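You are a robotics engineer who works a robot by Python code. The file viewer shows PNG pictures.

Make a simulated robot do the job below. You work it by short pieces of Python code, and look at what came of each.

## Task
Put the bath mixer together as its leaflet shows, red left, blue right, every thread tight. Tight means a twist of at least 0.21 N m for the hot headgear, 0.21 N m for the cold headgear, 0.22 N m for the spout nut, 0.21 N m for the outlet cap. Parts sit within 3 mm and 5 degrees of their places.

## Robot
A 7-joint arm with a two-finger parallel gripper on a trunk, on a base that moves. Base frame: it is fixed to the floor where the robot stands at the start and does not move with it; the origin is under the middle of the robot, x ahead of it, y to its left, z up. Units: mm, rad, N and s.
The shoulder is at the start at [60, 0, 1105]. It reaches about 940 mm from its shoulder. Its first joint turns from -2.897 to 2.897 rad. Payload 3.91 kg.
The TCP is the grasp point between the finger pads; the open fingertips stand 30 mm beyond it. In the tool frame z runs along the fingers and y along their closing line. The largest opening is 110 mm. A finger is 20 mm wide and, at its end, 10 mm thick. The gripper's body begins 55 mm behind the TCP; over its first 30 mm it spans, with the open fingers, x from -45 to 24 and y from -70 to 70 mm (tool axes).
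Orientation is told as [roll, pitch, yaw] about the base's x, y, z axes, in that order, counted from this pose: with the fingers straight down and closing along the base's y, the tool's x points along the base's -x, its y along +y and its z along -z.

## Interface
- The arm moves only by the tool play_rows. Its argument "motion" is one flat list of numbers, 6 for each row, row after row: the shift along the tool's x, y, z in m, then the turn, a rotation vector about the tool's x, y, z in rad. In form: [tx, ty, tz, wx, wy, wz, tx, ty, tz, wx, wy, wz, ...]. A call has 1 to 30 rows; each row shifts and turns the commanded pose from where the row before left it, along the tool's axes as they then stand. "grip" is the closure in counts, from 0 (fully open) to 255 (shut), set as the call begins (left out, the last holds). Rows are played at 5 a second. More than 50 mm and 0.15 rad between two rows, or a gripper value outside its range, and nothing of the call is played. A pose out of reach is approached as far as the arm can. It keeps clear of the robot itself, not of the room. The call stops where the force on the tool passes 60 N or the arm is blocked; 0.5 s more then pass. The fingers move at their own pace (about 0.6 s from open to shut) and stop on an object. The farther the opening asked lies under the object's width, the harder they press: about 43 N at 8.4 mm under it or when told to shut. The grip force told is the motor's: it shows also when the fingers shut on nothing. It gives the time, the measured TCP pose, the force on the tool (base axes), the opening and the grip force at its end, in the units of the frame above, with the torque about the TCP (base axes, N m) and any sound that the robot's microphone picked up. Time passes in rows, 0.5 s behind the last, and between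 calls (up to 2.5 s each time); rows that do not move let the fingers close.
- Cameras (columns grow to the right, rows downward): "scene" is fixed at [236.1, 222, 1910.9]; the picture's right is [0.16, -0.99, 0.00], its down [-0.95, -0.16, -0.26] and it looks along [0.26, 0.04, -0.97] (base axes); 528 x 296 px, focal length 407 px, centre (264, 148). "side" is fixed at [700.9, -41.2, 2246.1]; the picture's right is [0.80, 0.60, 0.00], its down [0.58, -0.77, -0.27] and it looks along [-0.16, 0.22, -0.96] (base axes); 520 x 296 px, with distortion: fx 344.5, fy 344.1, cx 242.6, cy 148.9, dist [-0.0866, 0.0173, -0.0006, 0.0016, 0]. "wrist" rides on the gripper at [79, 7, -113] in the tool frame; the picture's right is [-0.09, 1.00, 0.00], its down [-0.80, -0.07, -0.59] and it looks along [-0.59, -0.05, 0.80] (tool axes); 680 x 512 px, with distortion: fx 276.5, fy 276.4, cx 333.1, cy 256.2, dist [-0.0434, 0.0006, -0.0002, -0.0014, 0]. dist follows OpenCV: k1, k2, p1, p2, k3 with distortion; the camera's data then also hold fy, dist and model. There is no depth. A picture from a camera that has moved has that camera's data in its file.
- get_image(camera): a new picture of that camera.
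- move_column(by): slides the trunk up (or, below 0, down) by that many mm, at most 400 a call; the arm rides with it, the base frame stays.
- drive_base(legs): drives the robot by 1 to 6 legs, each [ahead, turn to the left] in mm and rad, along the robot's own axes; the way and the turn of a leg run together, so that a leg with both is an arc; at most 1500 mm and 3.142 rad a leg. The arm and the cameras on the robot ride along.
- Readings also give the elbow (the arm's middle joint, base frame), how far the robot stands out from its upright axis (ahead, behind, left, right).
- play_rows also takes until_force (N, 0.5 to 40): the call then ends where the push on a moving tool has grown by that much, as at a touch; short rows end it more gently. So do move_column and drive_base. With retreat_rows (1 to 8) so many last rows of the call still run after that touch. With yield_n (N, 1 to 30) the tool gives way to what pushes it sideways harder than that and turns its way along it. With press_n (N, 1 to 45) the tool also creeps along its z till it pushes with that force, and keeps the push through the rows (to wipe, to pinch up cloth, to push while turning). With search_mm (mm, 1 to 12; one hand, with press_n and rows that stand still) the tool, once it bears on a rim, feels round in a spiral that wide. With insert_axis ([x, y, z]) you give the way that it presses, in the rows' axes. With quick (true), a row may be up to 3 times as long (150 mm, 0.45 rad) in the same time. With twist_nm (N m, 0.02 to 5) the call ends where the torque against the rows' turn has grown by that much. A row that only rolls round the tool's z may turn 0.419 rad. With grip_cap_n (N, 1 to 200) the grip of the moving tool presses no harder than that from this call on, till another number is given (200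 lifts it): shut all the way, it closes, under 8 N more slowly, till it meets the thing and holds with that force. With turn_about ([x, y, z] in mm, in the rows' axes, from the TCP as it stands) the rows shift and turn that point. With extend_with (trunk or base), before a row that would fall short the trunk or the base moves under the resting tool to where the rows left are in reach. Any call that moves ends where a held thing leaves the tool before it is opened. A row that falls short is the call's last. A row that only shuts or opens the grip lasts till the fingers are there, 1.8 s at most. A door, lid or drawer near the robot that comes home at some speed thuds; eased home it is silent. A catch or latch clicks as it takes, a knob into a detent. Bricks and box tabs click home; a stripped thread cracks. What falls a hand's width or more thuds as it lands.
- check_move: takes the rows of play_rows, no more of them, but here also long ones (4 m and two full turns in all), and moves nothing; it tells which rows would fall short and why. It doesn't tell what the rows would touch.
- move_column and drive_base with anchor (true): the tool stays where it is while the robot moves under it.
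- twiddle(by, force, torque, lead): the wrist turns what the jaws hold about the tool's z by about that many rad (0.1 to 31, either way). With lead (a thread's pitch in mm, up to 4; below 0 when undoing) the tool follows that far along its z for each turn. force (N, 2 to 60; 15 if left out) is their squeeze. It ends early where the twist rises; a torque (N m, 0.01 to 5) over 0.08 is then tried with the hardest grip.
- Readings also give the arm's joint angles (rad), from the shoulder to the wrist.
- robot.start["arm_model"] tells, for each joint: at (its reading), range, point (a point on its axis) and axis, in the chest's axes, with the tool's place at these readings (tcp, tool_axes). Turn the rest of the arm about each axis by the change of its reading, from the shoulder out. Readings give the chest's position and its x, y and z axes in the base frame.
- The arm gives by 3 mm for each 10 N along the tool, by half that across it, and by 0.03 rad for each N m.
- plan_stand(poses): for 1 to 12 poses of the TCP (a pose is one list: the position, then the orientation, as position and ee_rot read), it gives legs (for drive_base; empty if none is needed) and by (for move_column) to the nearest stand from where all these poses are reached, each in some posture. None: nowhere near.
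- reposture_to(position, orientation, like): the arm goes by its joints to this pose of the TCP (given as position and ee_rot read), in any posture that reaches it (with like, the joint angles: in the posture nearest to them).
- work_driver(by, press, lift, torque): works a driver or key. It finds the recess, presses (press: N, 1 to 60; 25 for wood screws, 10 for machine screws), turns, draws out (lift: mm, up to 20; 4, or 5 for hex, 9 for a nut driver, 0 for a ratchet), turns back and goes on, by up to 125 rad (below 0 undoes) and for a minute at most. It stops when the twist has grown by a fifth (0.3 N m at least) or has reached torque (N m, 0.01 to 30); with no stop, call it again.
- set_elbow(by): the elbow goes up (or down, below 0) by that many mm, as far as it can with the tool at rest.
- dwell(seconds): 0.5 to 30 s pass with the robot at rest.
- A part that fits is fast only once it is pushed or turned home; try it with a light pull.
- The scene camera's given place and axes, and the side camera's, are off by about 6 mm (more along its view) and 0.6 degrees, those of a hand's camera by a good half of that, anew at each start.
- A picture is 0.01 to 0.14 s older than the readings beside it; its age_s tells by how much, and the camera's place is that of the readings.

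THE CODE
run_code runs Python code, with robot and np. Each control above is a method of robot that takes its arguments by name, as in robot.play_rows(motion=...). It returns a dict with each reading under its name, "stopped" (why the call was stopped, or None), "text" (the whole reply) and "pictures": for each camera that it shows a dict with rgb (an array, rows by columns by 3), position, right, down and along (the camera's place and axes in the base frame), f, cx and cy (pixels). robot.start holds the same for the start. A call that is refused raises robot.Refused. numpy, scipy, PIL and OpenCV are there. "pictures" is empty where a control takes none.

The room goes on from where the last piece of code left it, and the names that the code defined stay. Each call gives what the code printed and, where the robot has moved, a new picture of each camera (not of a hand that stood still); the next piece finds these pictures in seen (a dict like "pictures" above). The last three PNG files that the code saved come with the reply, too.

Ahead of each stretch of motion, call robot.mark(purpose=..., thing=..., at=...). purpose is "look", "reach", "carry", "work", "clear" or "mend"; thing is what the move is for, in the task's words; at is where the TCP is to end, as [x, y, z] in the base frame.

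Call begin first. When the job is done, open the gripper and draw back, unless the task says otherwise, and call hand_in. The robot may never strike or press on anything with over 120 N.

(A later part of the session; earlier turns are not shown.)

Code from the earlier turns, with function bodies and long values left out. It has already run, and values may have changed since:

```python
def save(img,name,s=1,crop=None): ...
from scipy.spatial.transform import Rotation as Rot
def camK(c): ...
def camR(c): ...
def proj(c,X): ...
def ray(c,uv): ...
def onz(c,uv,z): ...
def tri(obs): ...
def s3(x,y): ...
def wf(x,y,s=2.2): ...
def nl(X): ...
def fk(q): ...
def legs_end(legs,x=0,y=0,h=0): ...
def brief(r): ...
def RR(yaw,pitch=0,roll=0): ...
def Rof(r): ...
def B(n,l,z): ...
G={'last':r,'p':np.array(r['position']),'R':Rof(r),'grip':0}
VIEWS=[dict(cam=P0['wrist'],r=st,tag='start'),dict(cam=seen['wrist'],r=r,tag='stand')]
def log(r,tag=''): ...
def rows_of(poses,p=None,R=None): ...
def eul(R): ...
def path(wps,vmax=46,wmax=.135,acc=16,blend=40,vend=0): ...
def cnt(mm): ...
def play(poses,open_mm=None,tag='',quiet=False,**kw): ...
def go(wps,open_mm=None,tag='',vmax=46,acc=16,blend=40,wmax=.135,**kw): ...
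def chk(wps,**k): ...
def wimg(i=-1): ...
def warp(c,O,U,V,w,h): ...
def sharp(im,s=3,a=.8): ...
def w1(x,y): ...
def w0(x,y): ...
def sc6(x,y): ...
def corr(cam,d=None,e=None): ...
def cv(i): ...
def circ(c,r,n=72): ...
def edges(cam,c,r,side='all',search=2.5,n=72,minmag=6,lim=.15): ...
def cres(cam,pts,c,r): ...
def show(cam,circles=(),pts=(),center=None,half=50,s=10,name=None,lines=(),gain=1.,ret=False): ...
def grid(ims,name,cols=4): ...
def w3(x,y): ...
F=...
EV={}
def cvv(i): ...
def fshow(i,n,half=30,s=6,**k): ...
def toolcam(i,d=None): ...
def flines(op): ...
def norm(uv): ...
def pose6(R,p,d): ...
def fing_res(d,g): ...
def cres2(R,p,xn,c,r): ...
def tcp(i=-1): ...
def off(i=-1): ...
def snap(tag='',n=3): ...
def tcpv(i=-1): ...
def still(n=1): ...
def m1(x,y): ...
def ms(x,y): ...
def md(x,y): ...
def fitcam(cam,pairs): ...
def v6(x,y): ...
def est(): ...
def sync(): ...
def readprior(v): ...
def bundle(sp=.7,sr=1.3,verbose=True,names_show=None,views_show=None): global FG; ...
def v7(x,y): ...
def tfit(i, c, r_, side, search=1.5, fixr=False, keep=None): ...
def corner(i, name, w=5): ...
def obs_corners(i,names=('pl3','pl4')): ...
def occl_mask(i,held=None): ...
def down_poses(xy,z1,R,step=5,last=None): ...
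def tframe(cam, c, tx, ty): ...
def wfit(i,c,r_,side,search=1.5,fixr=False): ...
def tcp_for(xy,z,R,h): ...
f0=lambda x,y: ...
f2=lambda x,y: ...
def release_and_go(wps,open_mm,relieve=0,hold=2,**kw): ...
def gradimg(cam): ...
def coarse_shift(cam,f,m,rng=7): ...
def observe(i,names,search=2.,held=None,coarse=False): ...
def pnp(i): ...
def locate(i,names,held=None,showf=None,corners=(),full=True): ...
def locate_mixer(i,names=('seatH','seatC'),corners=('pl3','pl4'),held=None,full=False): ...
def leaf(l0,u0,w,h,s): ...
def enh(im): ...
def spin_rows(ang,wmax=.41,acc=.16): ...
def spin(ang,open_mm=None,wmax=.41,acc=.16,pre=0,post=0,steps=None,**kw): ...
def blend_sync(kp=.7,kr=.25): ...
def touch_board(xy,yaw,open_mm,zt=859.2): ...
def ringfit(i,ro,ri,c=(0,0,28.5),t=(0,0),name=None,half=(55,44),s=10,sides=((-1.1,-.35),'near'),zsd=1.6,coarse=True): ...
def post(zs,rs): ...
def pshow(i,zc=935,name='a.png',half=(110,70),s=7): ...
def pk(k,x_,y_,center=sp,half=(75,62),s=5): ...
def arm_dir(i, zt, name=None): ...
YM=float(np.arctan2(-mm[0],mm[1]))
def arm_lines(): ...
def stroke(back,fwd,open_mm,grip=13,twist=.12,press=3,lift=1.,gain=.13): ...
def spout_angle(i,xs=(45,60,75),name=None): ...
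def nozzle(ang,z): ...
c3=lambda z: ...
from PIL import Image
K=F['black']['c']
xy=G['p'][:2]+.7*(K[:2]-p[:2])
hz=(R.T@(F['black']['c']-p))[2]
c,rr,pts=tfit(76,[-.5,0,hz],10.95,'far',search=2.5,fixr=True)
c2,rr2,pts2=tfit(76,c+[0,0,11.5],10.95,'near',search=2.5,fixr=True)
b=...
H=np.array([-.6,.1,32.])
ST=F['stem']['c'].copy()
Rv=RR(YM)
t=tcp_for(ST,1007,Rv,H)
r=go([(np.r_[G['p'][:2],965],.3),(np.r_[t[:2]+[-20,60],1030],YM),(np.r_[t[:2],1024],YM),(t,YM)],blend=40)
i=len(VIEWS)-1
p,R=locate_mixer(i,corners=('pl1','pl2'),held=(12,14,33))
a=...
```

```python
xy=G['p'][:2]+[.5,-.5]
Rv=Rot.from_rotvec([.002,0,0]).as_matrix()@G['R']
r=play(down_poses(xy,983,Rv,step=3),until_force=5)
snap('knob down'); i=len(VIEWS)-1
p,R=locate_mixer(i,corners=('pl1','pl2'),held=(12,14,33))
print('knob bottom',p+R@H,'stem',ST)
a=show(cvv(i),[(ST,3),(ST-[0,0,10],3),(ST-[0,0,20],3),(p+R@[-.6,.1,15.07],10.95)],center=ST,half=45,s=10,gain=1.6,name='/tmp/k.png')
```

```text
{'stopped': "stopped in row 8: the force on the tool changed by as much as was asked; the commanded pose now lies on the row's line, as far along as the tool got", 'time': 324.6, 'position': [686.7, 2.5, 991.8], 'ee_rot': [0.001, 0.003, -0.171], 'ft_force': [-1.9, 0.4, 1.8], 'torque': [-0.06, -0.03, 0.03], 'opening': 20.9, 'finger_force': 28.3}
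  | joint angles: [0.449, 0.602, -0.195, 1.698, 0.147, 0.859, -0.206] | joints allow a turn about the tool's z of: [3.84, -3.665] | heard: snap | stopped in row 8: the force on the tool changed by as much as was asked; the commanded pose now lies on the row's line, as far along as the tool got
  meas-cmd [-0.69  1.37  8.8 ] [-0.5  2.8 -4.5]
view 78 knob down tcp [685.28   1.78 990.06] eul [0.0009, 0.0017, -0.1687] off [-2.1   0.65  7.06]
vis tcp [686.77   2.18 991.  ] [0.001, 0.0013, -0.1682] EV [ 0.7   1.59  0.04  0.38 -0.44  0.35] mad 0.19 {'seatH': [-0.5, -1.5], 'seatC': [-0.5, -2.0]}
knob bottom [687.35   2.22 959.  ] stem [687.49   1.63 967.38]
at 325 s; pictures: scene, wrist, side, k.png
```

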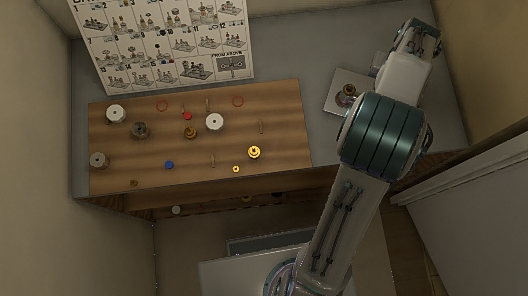

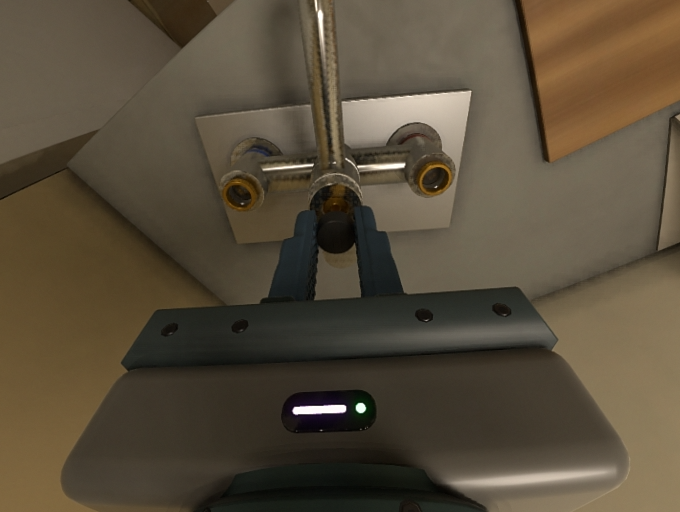

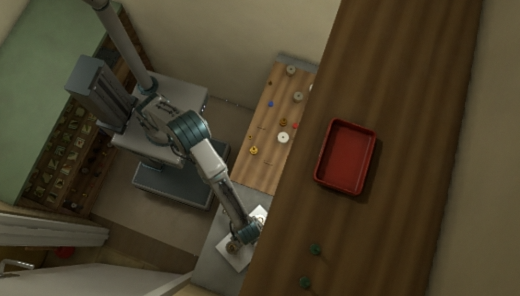

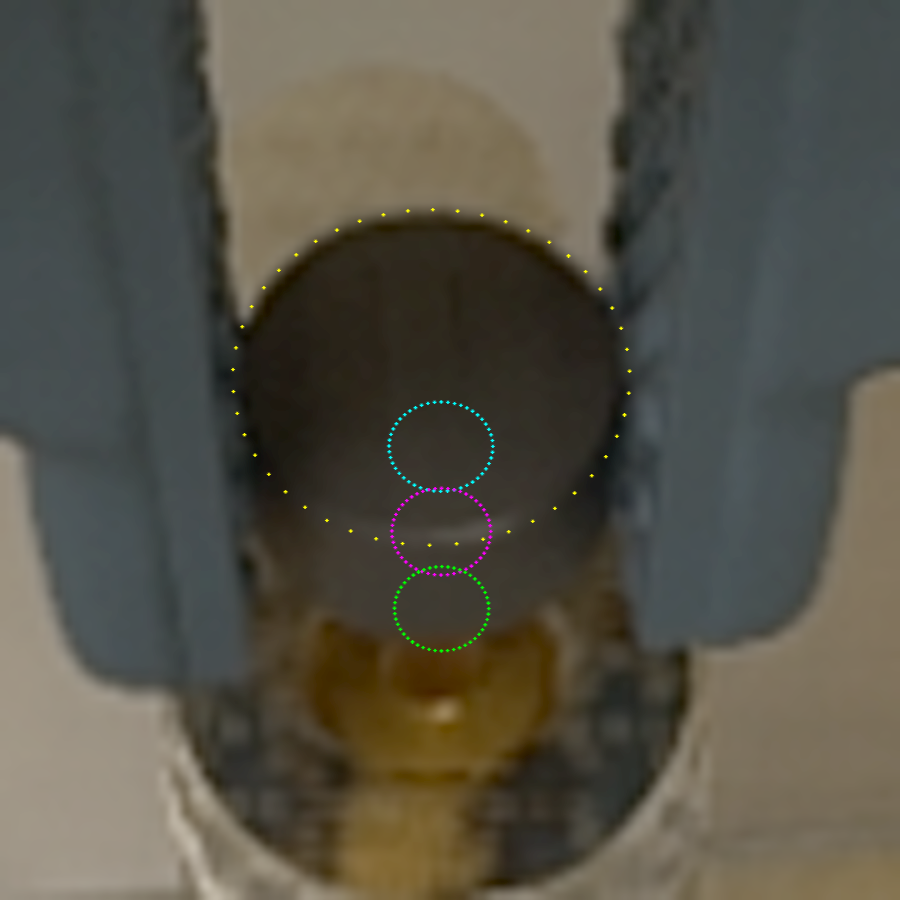

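```python
G['p'][2]=991.2
robot.mark(purpose='work',thing='black diverter knob (press home)',at=[687,2,990])
r=play([(G['p']-[0,0,d],G['R']) for d in (1.5,3,4.5,6)],until_force=12)
snap('knob pressed'); i=len(VIEWS)-1
p,R=locate_mixer(i,corners=('pl1','pl2'),held=(12,14,33))
c,rr,pts=tfit(i,[-.5,0,15.07],10.95,'far',search=2.5,fixr=True); print(c,rr)
# the jumpers in the stored pictures
ims=[]
for j in range(len(VIEWS)):
    u=proj(cvv(j),[[374,604,840.]])[0]
    if 20<u[0]<660 and 5<u[1]<300 and np.linalg.norm(cvv(j)['position']-[374,604,840.])<330: ims.append(j)
print(ims)
Image.fromarray(np.vstack([np.hstack([show(cvv(j),center=[374,604,840.],half=35,s=5,gain=1.4) for j in js]) for js in (ims[:4],ims[-4:])])).save('/tmp/j.png')
```

```text
{'stopped': "stopped in row 4: the force on the tool changed by as much as was asked; the commanded pose now lies on the row's line, as far along as the tool got", 'time': 326.3, 'position': [686.6, 2.5, 991.7], 'ee_rot': [0.003, -0.005, -0.166], 'ft_force': [-1.4, 2.6, 0.0], 'torque': [-0.01, -0.01, 0.03], 'opening': 20.9, 'finger_force': 27.5}
  | joint angles: [0.45, 0.599, -0.194, 1.702, 0.148, 0.852, -0.209] | joints allow a turn about the tool's z of: [3.84, -3.665] | stopped in row 4: the force on the tool changed by as much as was asked; the commanded pose now lies on the row's line, as far along as the tool got
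  meas-cmd [-0.79  1.37  6.5 ] [ 0.1 -5.4  0.5]
view 79 knob pressed tcp [685.73   2.03 990.89] eul [0.0028, -0.0026, -0.1673] off [-1.66  0.9   5.69]
vis tcp [686.63   2.16 991.01] [0.0027, -0.0036, -0.1658] EV [ 0.24  0.61  0.4   1.01 -0.83  1.19] mad 0.23 {'seatH': [0.0, -1.0], 'seatC': [0.0, -1.0]}
[-0.52  0.13 15.07] 10.952104787342906
[3, 4, 5, 12, 13, 14, 15, 32, 45, 46, 47, 75, 76]
at 326 s; pictures: scene, wrist, side, j.png
```

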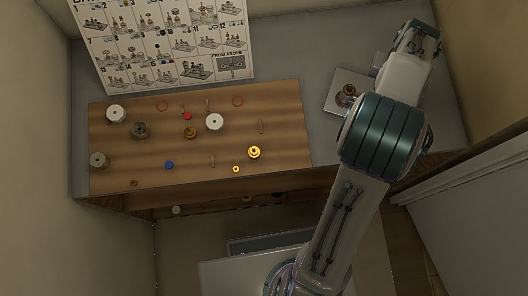

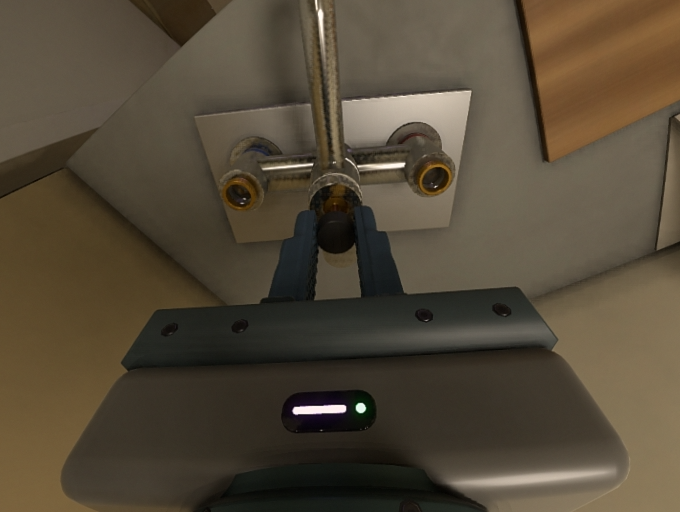

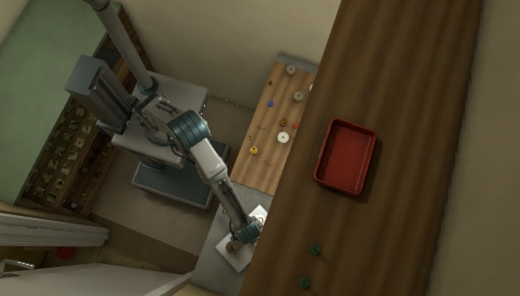

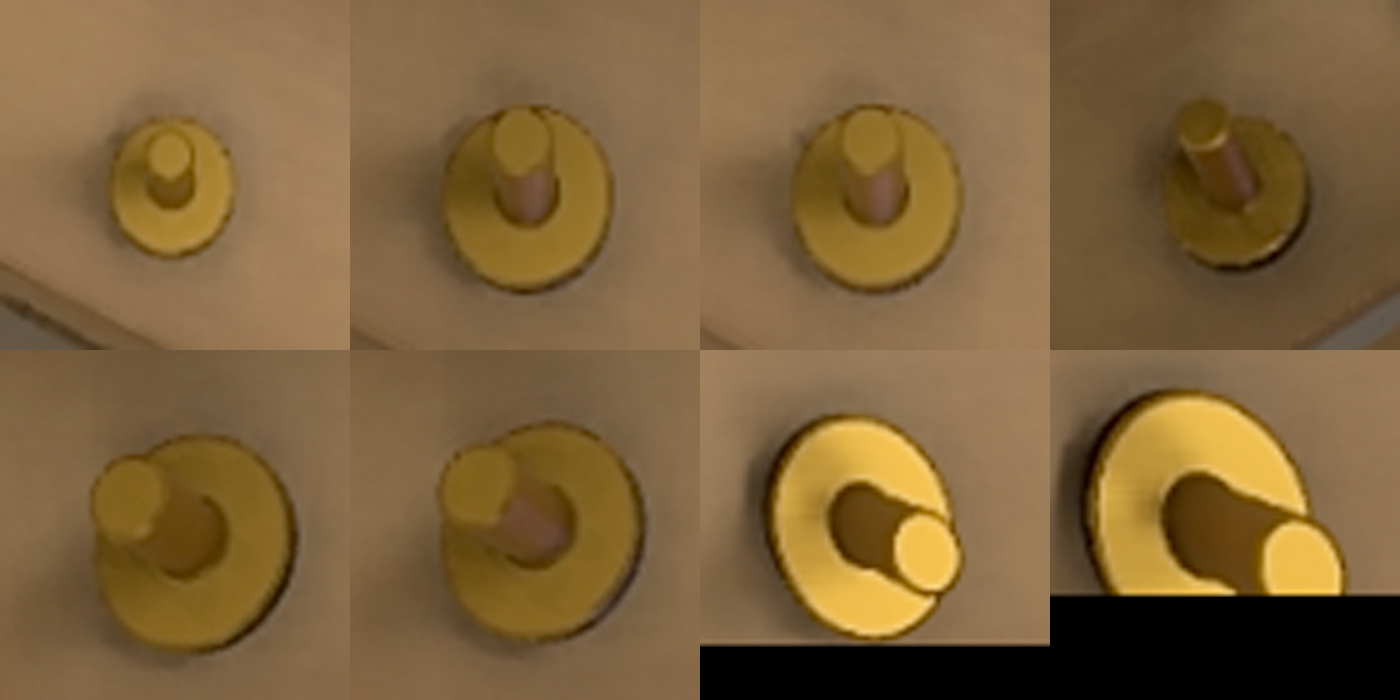

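```python
def bk(j,center,half,s,x,y):
    show(cvv(j),center=center,half=half,s=s); return G['back'](x,y)
C0=[374,604,840.]
top={3:(170,155),4:(522-350,143),12:(1204-1050,122),46:(127,498-350),75:(925-700,554-350)}
disc={3:(173,187),4:(528-350,198),12:(1236-1050,192),46:(193,543-350),75:(862-700,526-350)}
for nm,D in (('top',top),('disc',disc)):
    print(nm,tri([(cvv(j),bk(j,C0,35,5,*q)) for j,q in D.items()]))
```

```text
top (array([373.46, 603.35, 858.4 ]), [array([ 0. , -0.2]), array([0.2, 0.6]), array([ 0.3, -0.3]), array([-0.5, -0.1]), array([-0.4,  0.2])])
disc (array([373.39, 603.27, 833.21]), [array([0.3, 0. ]), array([0.1, 0.2]), array([-0.1,  0.1]), array([-0.4, -0.1]), array([-0.1,  0. ])])
at 326 s; pictures: none, as the robot has not moved
```

```python
F['jA']=dict(c=np.array([373.4,603.3,833.3]),r=[8.9],sides=['far'])
F['jAt']=dict(c=np.array([373.45,603.35,858.4]),r=[3.],sides=['all'])
for j in (3,4,5,12,13,14,45,46,75): observe(j,['jA','jAt'],1.3)
bundle(verbose=False); print(F['jA'],F['jAt'])
ims=[]
for j in range(len(VIEWS)):
    u=proj(cvv(j),[[457,344,840.]])[0]
    if 20<u[0]<660 and 5<u[1]<320 and np.linalg.norm(cvv(j)['position']-[457,344,840.])<400 and (np.array([457,344,840.])-cvv(j)['position'])@cvv(j)['along']>50: ims.append(j)
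print(ims)
def tile(L,n):
    while len(L)%n: L.append(np.zeros_like(L[0]))
    return np.vstack([np.hstack(L[k:k+n]) for k in range(0,len(L),n)])
Image.fromarray(tile([show(cvv(j),[([457,344,833.3],8.9),([457,344,858.4],3)],center=[457,344,843.],half=35,s=5,gain=1.4) for j in ims[:12]],4)).save('/tmp/j.png')
SH=F['seatH']['c']; SC_=F['seatC']['c']
Image.fromarray(tile([show(cvv(74),center=SH,half=45,s=6,gain=1.5),show(cvv(73),center=SC_,half=45,s=6,gain=1.5),show(cvv(68),center=SC_,half=45,s=6,gain=1.5),show(cvv(79),center=SH,half=45,s=6,gain=1.5),show(cvv(66),center=SH,half=45,s=6,gain=1.5),show(cvv(67),center=SH,half=45,s=6,gain=1.5)],3)).save('/tmp/s.png')
```

```text
{'c': array([373.52, 603.32, 834.11]), 'r': [np.float64(8.831610610337586)], 'sides': ['far'], 'sd': array([0.2 , 0.19, 0.38])} {'c': array([373.54, 603.42, 858.1 ]), 'r': [np.float64(2.97454010876818)], 'sides': ['all'], 'sd': array([0.19, 0.19, 0.35])}
[12, 32, 33, 34, 35, 40, 41, 52, 53]
at 326 s; pictures: j.png, s.png
```

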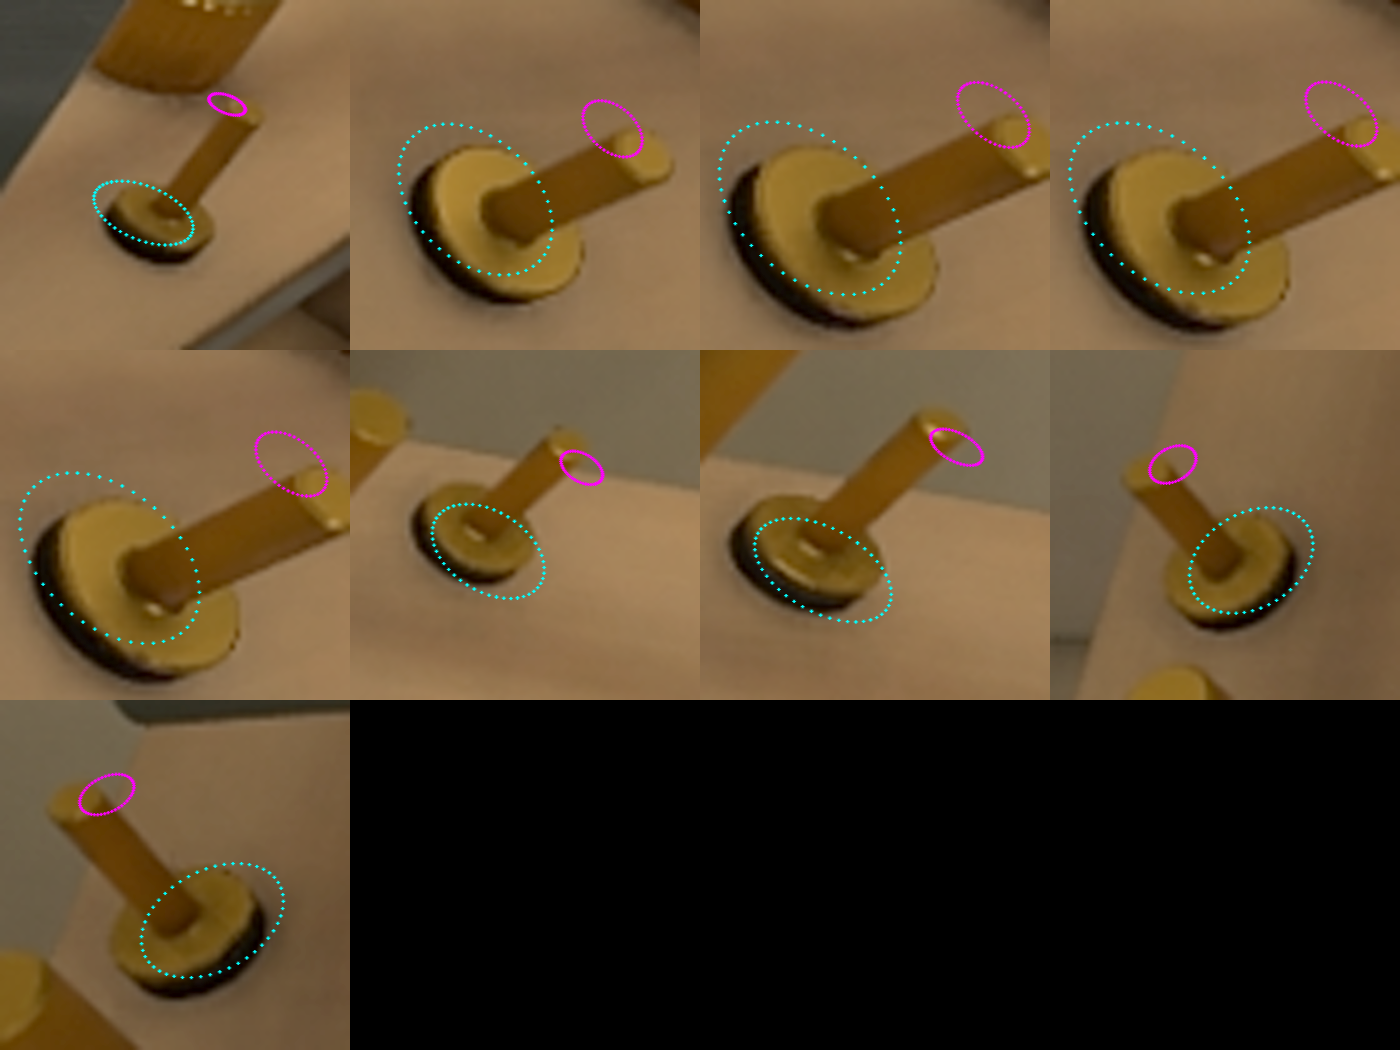

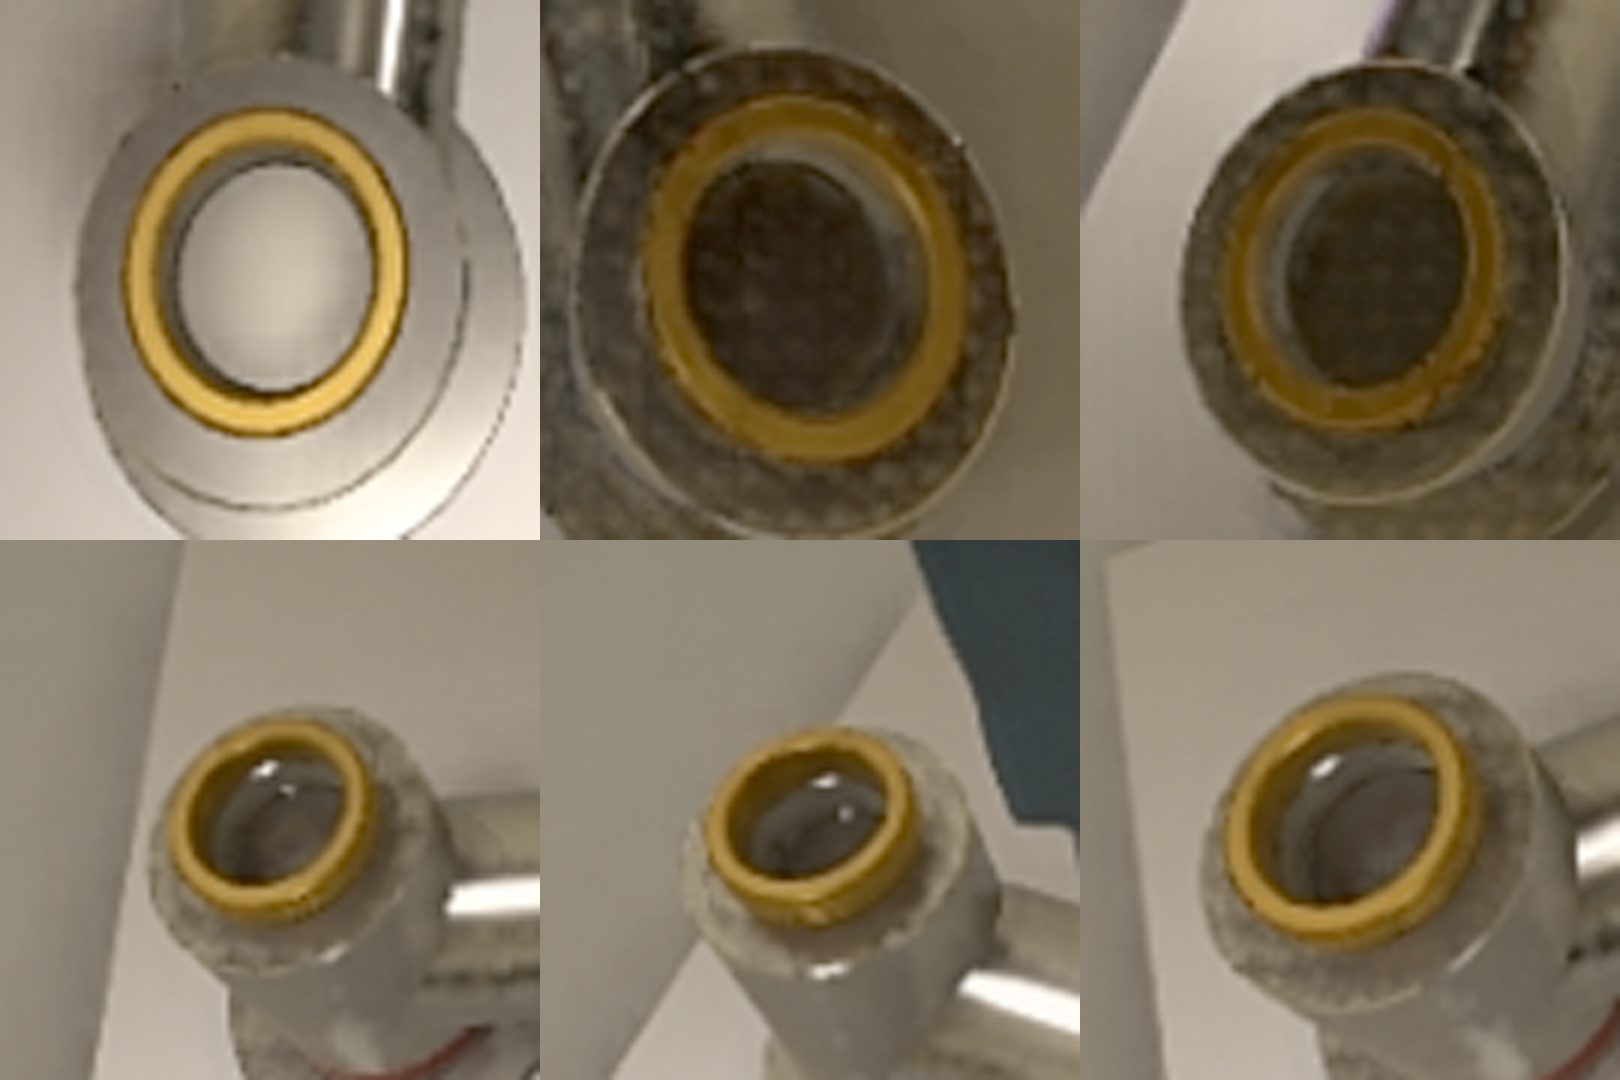

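```python
F['jB']=dict(c=np.array([452.5,341.5,834.1]),r=[8.85],sides=['far'])
C0=[457,344,843.]
topB={32:(641-350,158),40:(566-350,443-350),41:(941-700,423-350),52:(1148-1050,472-350),53:(76,803-700)}
X=tri([(cvv(j),bk(j,C0,35,5,*q)) for j,q in topB.items()]); print(X)
F['jBt']=dict(c=X[0],r=[3.],sides=['all']); F['jB']['c'][:2]=X[0][:2]
for j in (32,33,40,41,52,53): observe(j,['jB','jBt'],1.3)
bundle(verbose=False); print(F['jB'],F['jBt'])
SH=F['seatH']['c']; SC_=F['seatC']['c']
L=[show(cvv(j),[(c-[0,0,d],r_) for d,r_ in ((0,9.8),(8,9.8),(16,9.8),(22,9.8),(8,19))],center=c,half=40,s=8,gain=1.5) for j,c in ((74,SH),(73,SC_),(67,SH),(79,SH))]
Image.fromarray(tile(L,2)).save('/tmp/s.png')
```

```text
(array([454.19, 341.84, 858.67]), [array([-0. ,  0.2]), array([-0.6, -0.8]), array([ 0.5, -0.2]), array([ 0.8, -0.1]), array([0.6, 0. ])])
{'c': array([454.09, 341.93, 834.65]), 'r': [np.float64(8.709401377773332)], 'sides': ['far'], 'sd': array([0.18, 0.19, 0.36])} {'c': array([454.25, 341.87, 858.68]), 'r': [np.float64(2.9675955579537514)], 'sides': ['all'], 'sd': array([0.18, 0.19, 0.35])}
at 326 s; pictures: s.png
```

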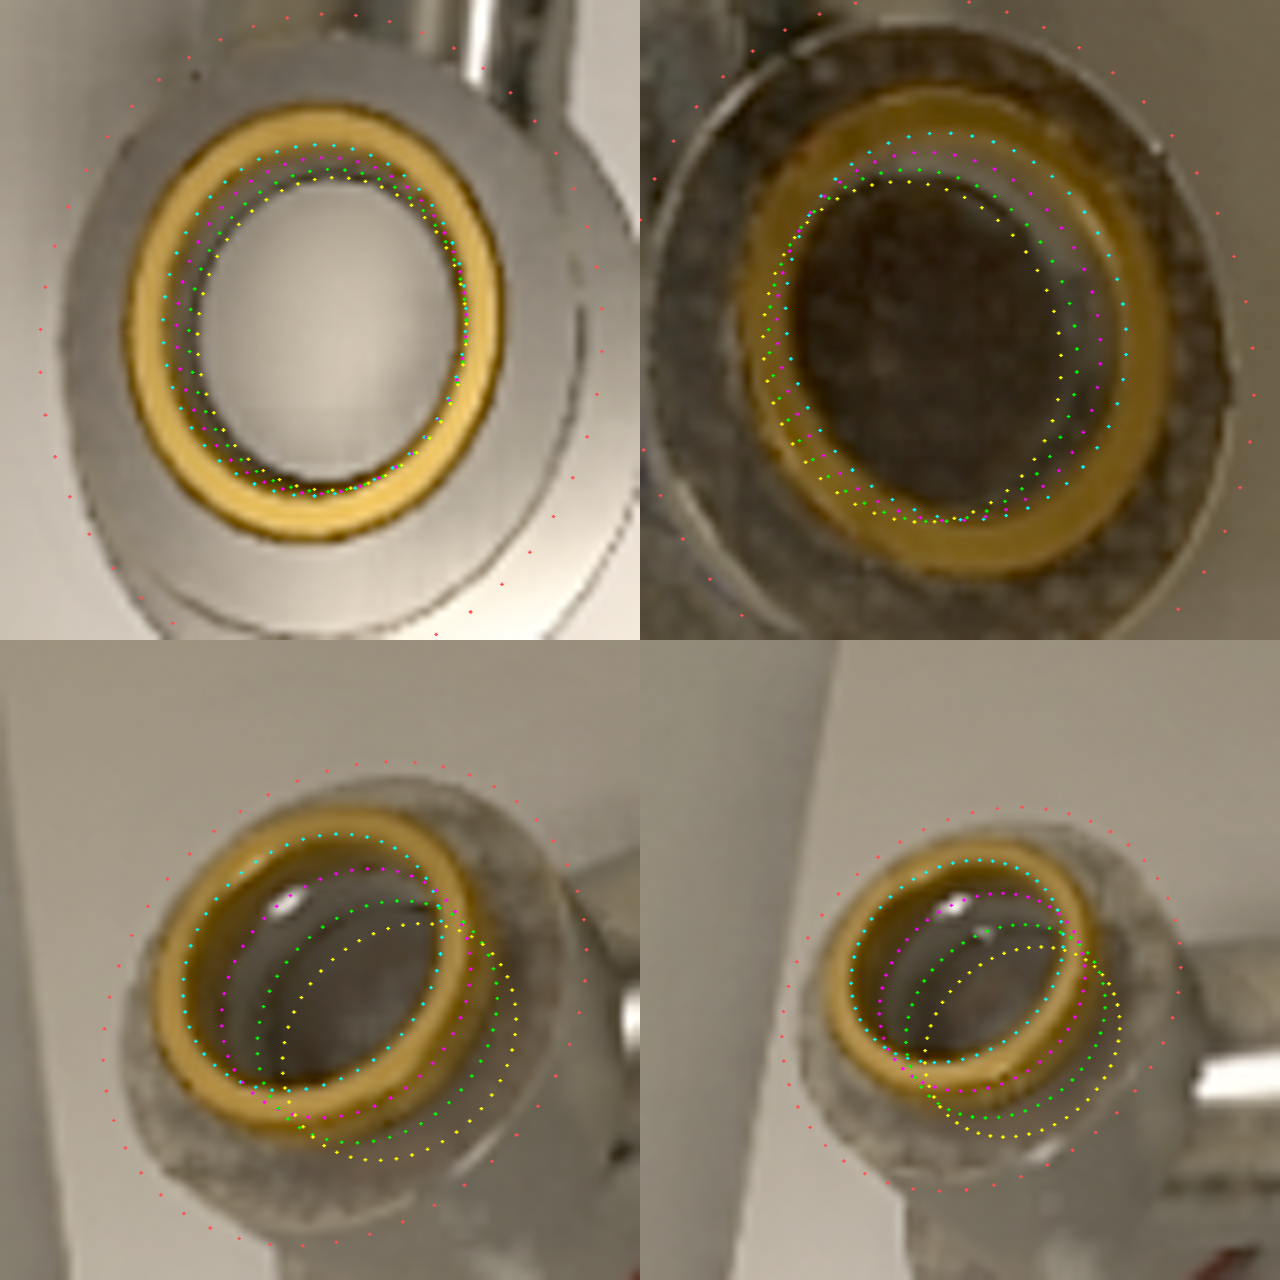

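```python
G['p']=np.array([687.,1.9,991.2])
J=F['jBt']['c']
robot.mark(purpose='reach',thing='first jumper',at=[float(J[0]),float(J[1]),879.5])
r=release_and_go([(np.r_[G['p'][:2],1030],YM),(np.r_[J[:2],985],YM),(np.r_[J[:2],898],YM)],30,hold=2,blend=25)
snap('jB hover'); i=len(VIEWS)-1
p,R=locate(i,['jBt','jB'],showf=['jBt','jB'])
Image.fromarray(np.hstack([fshow(i,'jBt',half=35,s=8),fshow(i,'jB',half=35,s=8)])).save('/tmp/j.png')
```

```text
{'stopped': None, 'time': 330.2, 'position': [454.3, 338.7, 896.6], 'ee_rot': [0.002, -0.005, -0.166], 'ft_force': [-0.2, -0.1, 0.3], 'torque': [0.0, -0.01, -0.02], 'opening': 29.7, 'finger_force': 0.1}
  | joint angles: [-0.319, 0.476, -0.031, 2.372, 0.047, 0.288, 0.745] | joints allow a turn about the tool's z of: [3.316, -4.887]
  meas-cmd [ 0.05 -3.17 -1.4 ] [ 1.1 -5.3  0.5]
view 80 jB hover tcp [453.49 339.83 896.32] eul [0.0015, -0.0041, -0.1664] off [-0.75 -2.05 -1.68]
vis tcp [453.51 339.97 896.39] [0.0018, -0.0043, -0.1661] EV [ 0.1   0.01 -0.07  0.13 -0.37  0.05] mad 0.26 {'jBt': [-1.0, -7.0], 'jB': [-0.5, 1.0]}
  jBt [454.31 341.77 858.67] [2.97] +- [0.18 0.18 0.35] in tool [-0.33  1.83 37.72]
  jB [454.11 341.86 834.68] [8.65] +- [0.18 0.18 0.36] in tool [-0.01  1.85 61.71]
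at 330 s; pictures: scene, wrist, side, j.png
```

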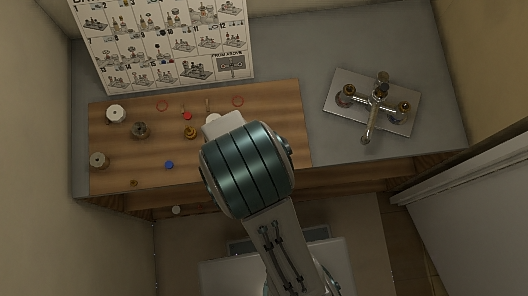

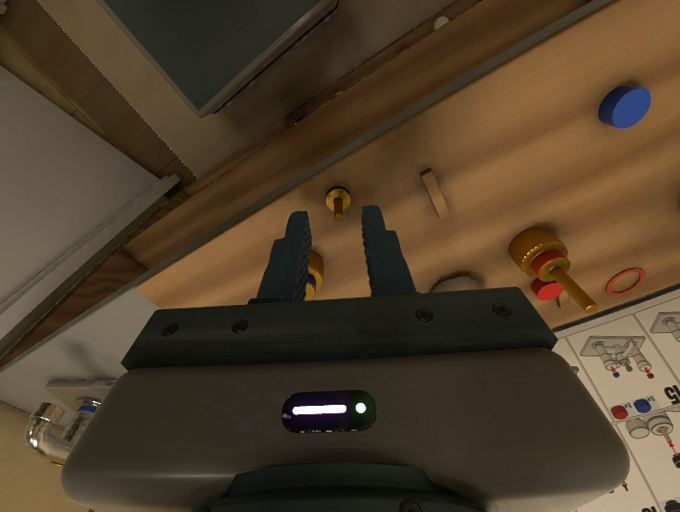

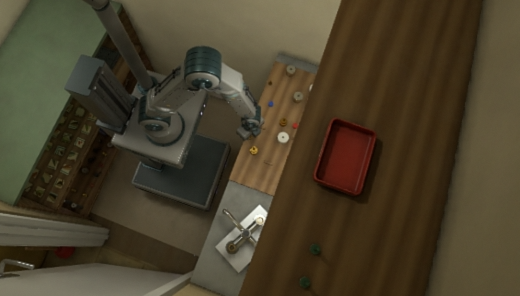

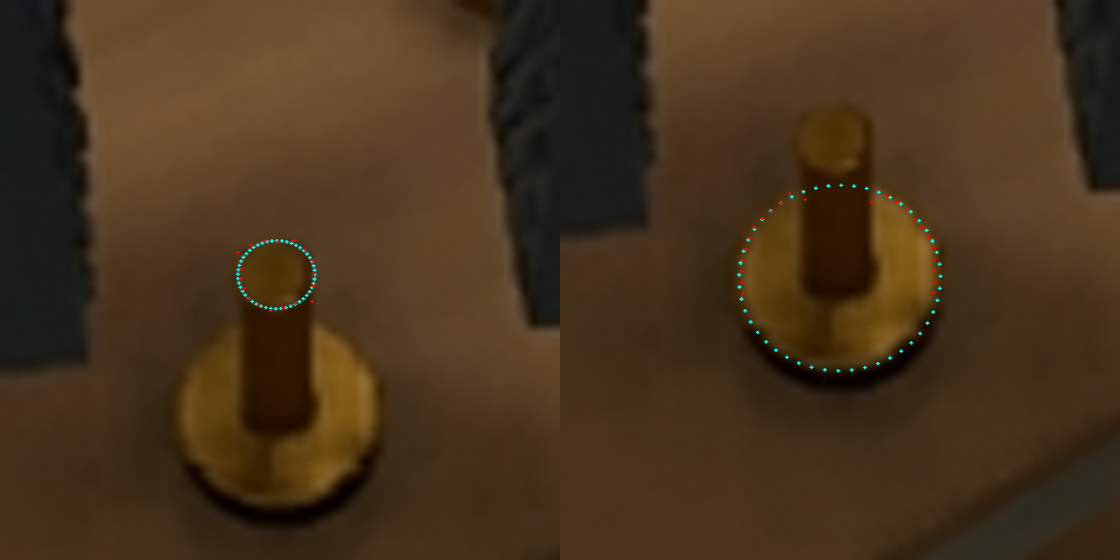

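```python
J=F['jBt']['c']
xy=G['p'][:2]+.8*(J[:2]-p[:2])
r=go([(np.r_[xy,880.2],YM)],open_mm=16,blend=5)
snap('jB grasp'); i=len(VIEWS)-1
def locate2(i,names,held=None,corners=()):
    EV[i]=.35*readprior(i)
    for s_ in (2.5,1.5,1.3): observe(i,names,s_,held); obs_corners(i,corners); mad=pnp(i)
    p,R=tcpv(i); print('vis tcp',p,eul(R).round(4).tolist(),'mad',round(mad,2),'in tool',R.T@(F[names[0]]['c']-p)); return p,R
p,R=locate2(i,['jBt','jB'])
d=R.T@(J-p)
if abs(d[1])<1.0:
    r=robot.play_rows(motion=[0.]*6,grip=255,grip_cap_n=12); log(r); brief(r)
    snap('jB shut'); i=len(VIEWS)-1
Image.fromarray(np.hstack([fshow(i,'jBt',half=35,s=8,gain=1.5),fshow(i,'jB',half=35,s=8,gain=1.5)])).save('/tmp/j.png')
```

```text
{'stopped': None, 'time': 331.0, 'position': [453.7, 342.4, 878.7], 'ee_rot': [0.003, -0.007, -0.166], 'ft_force': [-0.8, 0.7, 0.0], 'torque': [-0.02, -0.03, 0.01], 'opening': 15.7, 'finger_force': 0.1}
  | joint angles: [-0.319, 0.529, -0.026, 2.365, 0.052, 0.243, 0.745] | joints allow a turn about the tool's z of: [3.316, -4.887]
  meas-cmd [-1.19 -0.91 -1.5 ] [ 1.8 -7.4  0.5]
view 81 jB grasp tcp [454.86 342.37 878.25] eul [0.0032, -0.0034, -0.1659] off [-0.03 -0.94 -1.95]
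vis tcp [454.07 342.15 878.41] [0.0031, -0.0038, -0.166] mad 0.39 in tool [-0.23 -0.4  19.74]
{'stopped': None, 'time': 331.7, 'position': [454.6, 341.9, 878.4], 'ee_rot': [0.003, -0.007, -0.166], 'ft_force': [-0.7, 0.4, 0.4], 'torque': [-0.01, -0.01, -0.01], 'opening': 5.1, 'finger_force': 8.4}
  | mean force: [0.27, 0.08, 0.28] | joint angles: [-0.318, 0.529, -0.026, 2.365, 0.052, 0.241, 0.744] | joints allow a turn about the tool's z of: [3.316, -4.887]
view 82 jB shut tcp [454.27 341.77 878.49] eul [0.0023, -0.0039, -0.167] off [-0.62 -1.54 -1.71]
at 332 s; pictures: scene, wrist, side, j.png
```

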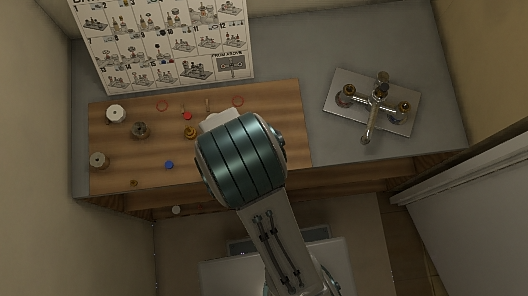

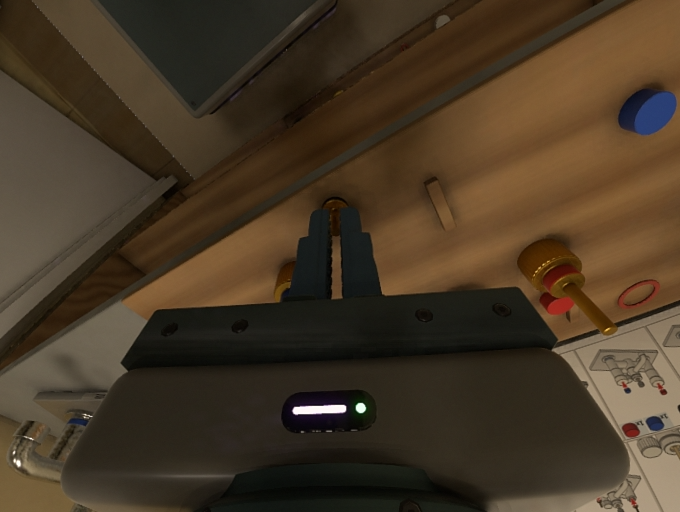

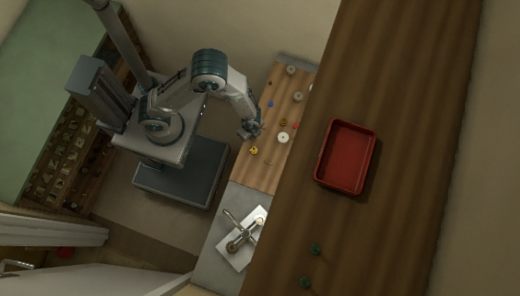

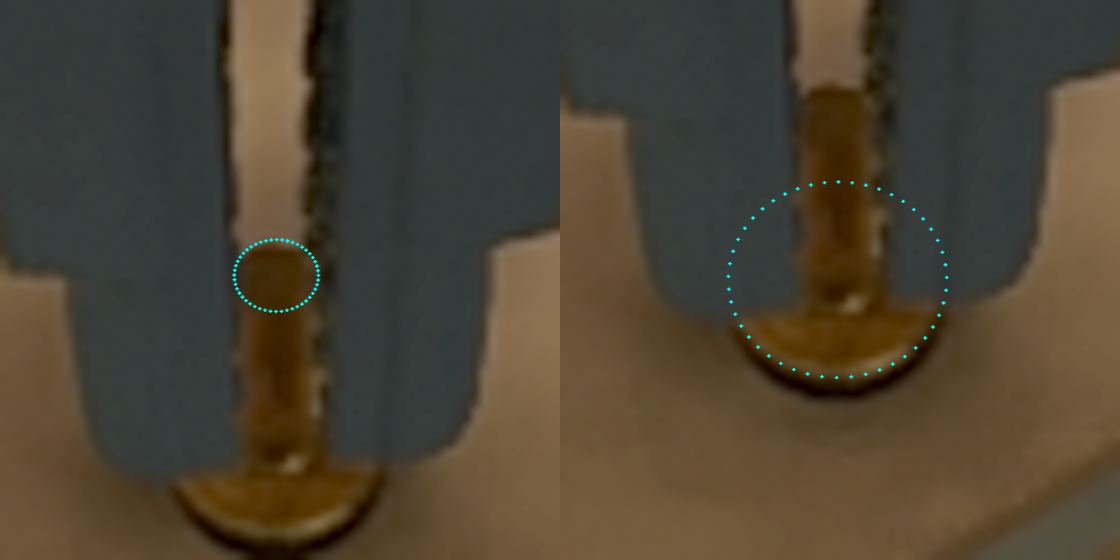

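```python
H=np.array([-.1,0.,49.2])
S=F['seatC']['c'].copy()
robot.mark(purpose='carry',thing='first jumper, into the cold seat',at=[float(S[0]),float(S[1]),938.5])
Rv=RR(YM); t=tcp_for(S,960.5,Rv,H)
r=go([(np.r_[G['p'][:2],990],YM),(np.r_[625,10,1022],YM),(np.r_[t[:2],1010],YM),(t,YM)],blend=35)
snap('jB over'); i=len(VIEWS)-1
p,R=locate_mixer(i,names=('seatC','seatH'),corners=('pl1','pl2','pl3'),held=(9.5,43,50))
c,rr,pts=tfit(i,[0,0,49.2],8.8,(.45,1.1),search=2,fixr=True); print(c,rr)
print('bottom',p+R@H,'seat',F['seatC']['c'])
S=F['seatC']['c'].copy()
a=show(cvv(i),[(S,9.75),(S,12.2),(p+R@H,8.8),(p+R@(H-[0,0,5.3]),8.8)],center=S,half=35,s=12,gain=1.6,name='/tmp/k.png')
```

```text
{'stopped': None, 'time': 335.4, 'position': [673.0, -71.2, 959.5], 'ee_rot': [0.003, -0.005, -0.166], 'ft_force': [-0.6, 0.3, 0.0], 'torque': [0.01, 0.0, 0.0], 'opening': 5.1, 'finger_force': 8.5}
  | joint angles: [0.571, 0.675, -0.223, 1.676, 0.199, 0.81, -0.384] | joints allow a turn about the tool's z of: [4.014, -3.491]
  meas-cmd [-1.43  0.23 -1.  ] [ 2.1 -5.4  0.5]
view 83 jB over tcp [672.53 -71.28 959.16] eul [0.0034, -0.0049, -0.1651] off [-1.9   0.15 -1.34]
no corner 83 pl3
vis tcp [673.56 -72.11 959.74] [0.0027, -0.0057, -0.166] EV [-0.4   1.19  0.25  0.91  0.98 -0.4 ] mad 0.12 {'seatC': [0.0, 0.0], 'seatH': [1.0, -2.0]}
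[-0.42 -0.03 49.2 ] 8.798634468379078
bottom [673.96 -72.04 910.55] seat [674.53 -71.45 906.97]
at 335 s; pictures: scene, wrist, side, k.png
```

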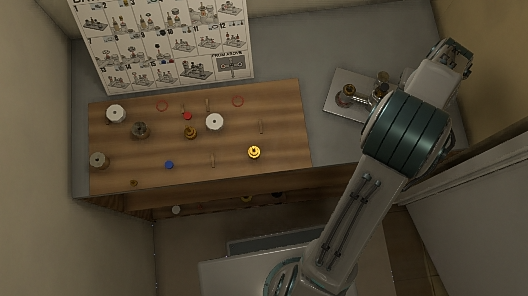

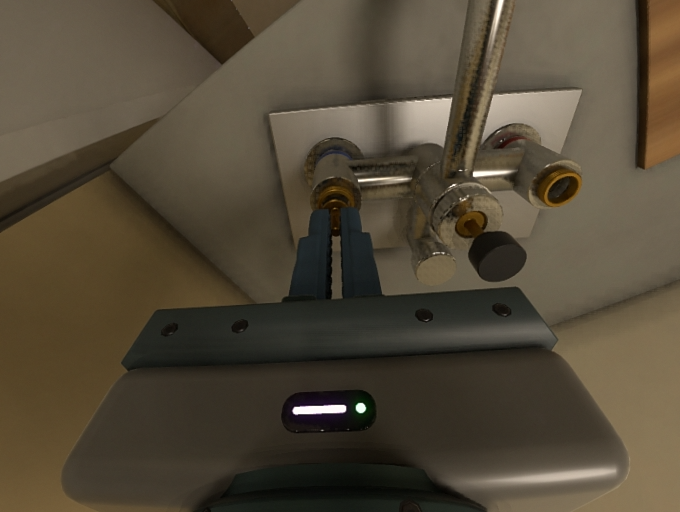

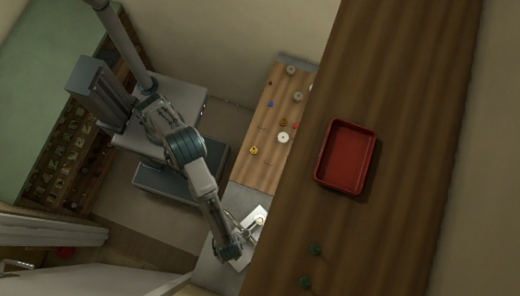

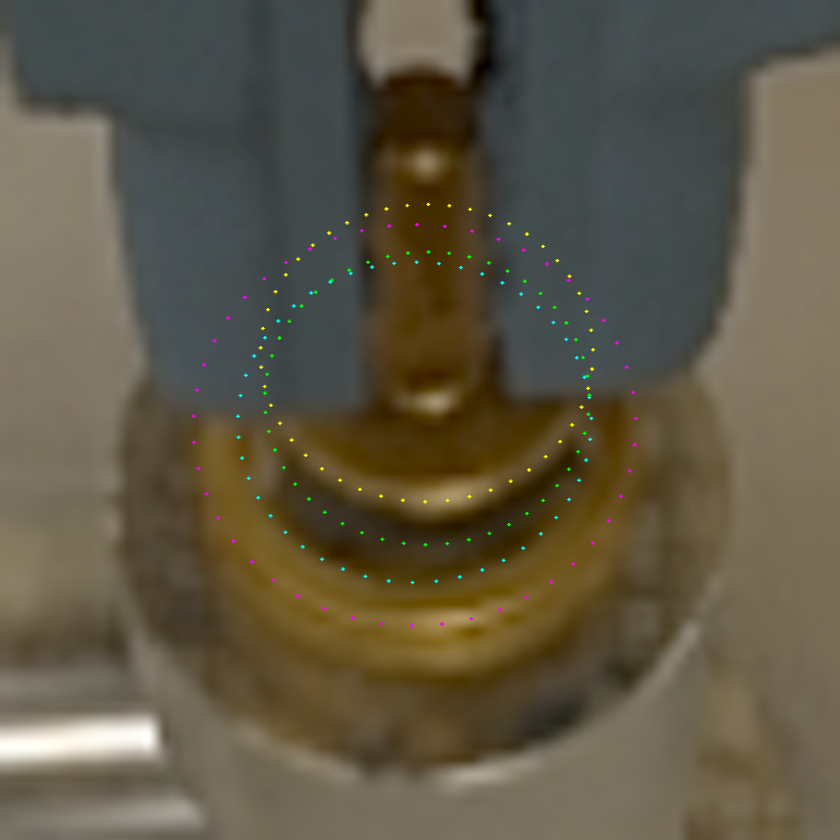

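```python
xy=G['p'][:2]+[.3,.1]
Rv=Rot.from_rotvec([-.001,.002,0]).as_matrix()@G['R']
r=play(down_poses(xy,933,Rv,step=4),until_force=3)
snap('jB down'); i=len(VIEWS)-1
p,R=locate_mixer(i,names=('seatH',),corners=('pl1','pl2'),held=(9.5,43,50))
print('bottom',p+R@H)
a=show(cvv(i),[(S,9.75),(S,12.2)],center=S,half=35,s=12,gain=1.6,name='/tmp/k.png')
```

```text
{'stopped': "stopped in row 7: the force on the tool changed by as much as was asked; the commanded pose now lies on the row's line, as far along as the tool got", 'time': 337.2, 'position': [675.2, -72.9, 940.6], 'ee_rot': [-0.001, 0.003, -0.165], 'ft_force': [0.0, -0.1, 1.2], 'torque': [-0.01, 0.02, -0.01], 'opening': 5.1, 'finger_force': 9.1}
  | joint angles: [0.572, 0.714, -0.218, 1.669, 0.201, 0.784, -0.384] | joints allow a turn about the tool's z of: [4.014, -3.491] | stopped in row 7: the force on the tool changed by as much as was asked; the commanded pose now lies on the row's line, as far along as the tool got
  meas-cmd [ 0.47 -1.57  7.6 ] [0.5 1.1 1.5]
view 84 jB down tcp [673.94 -71.74 939.69] eul [-0.0014, 0.0028, -0.1672] off [-0.79 -0.4   6.69]
vis tcp [675.29 -72.32 940.59] [-0.0013, 0.0018, -0.1669] EV [-0.27  1.56  0.13  1.04 -0.32  0.09] mad 0.15 {'seatH': [0.0, -2.5]}
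bottom [675.29 -72.39 891.39]
at 337 s; pictures: scene, wrist, side, k.png
```

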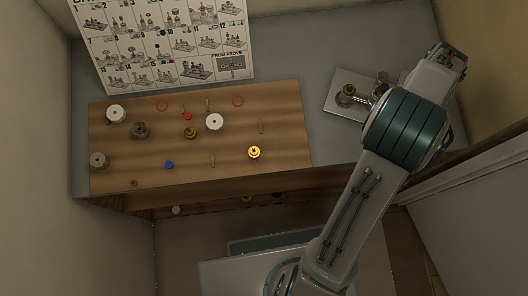

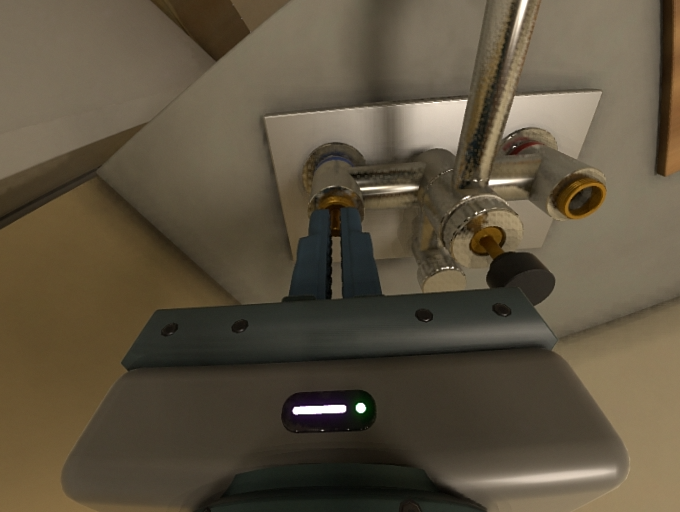

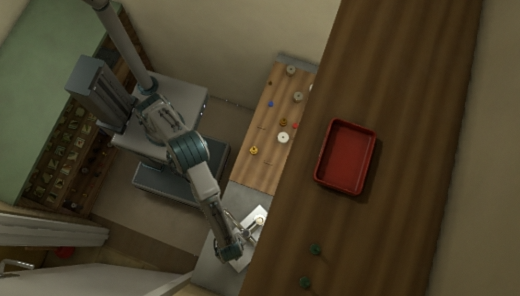

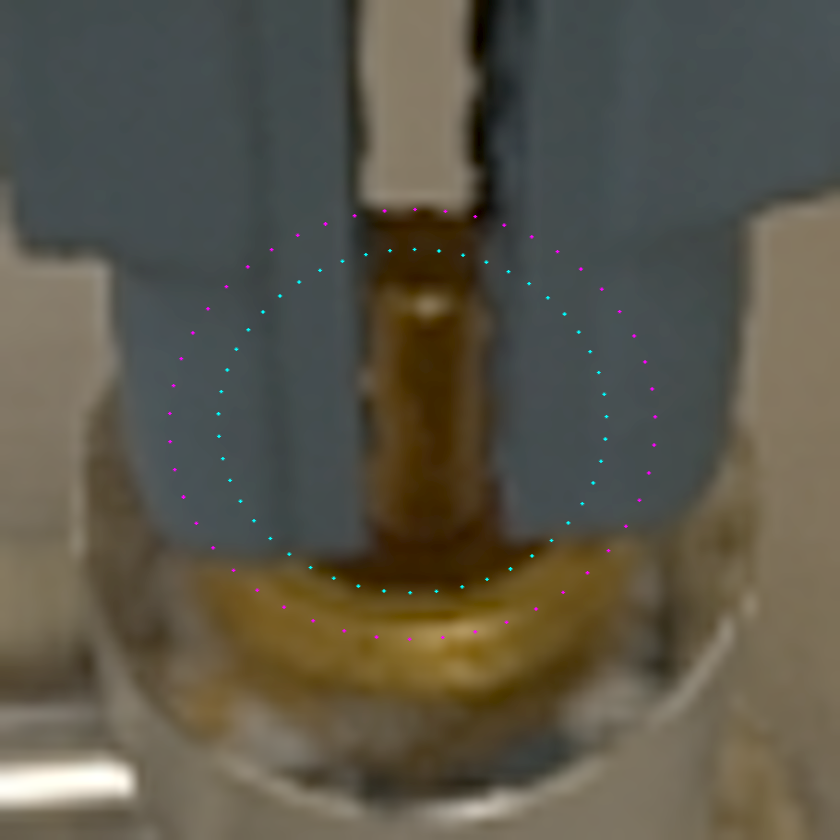

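```python
G['p']=np.array([675.0,-71.8,940.8])
J=F['jAt']['c']
robot.mark(purpose='reach',thing='second jumper',at=[float(J[0]),float(J[1]),879.])
r=release_and_go([(np.r_[G['p'][:2],1020],YM),(np.r_[620,10,1025],YM),(np.r_[J[:2],965],YM),(np.r_[J[:2],896],YM)],20,hold=2,blend=30)
snap('jA hover'); i=len(VIEWS)-1
p,R=locate2(i,['jAt','jA','blue'])
Image.fromarray(np.hstack([fshow(i,'jAt',half=35,s=8,gain=1.5),fshow(i,'jA',half=35,s=8,gain=1.5)])).save('/tmp/j.png')
```

```text
{'stopped': None, 'time': 342.7, 'position': [371.0, 601.2, 892.7], 'ee_rot': [-0.003, -0.001, -0.166], 'ft_force': [0.4, 0.3, 0.8], 'torque': [-0.01, -0.03, 0.02], 'opening': 20.4, 'finger_force': 0.2}
  | joint angles: [-0.833, 0.717, 0.0, 1.831, 0.0, 0.593, 1.333] | joints allow a turn about the tool's z of: [2.443, -5.236]
  meas-cmd [-2.48 -2.17 -3.3 ] [-3.1 -0.5  0.5]
view 85 jA hover tcp [371.59 602.77 891.74] eul [-0.0006, 0.0009, -0.1665] off [-1.89 -0.6  -4.26]
vis tcp [371.89 601.56 892.21] [-0.0014, -0.0001, -0.1661] mad 0.34 in tool [-1.27  2.1  34.14]
at 343 s; pictures: scene, wrist, side, j.png
```

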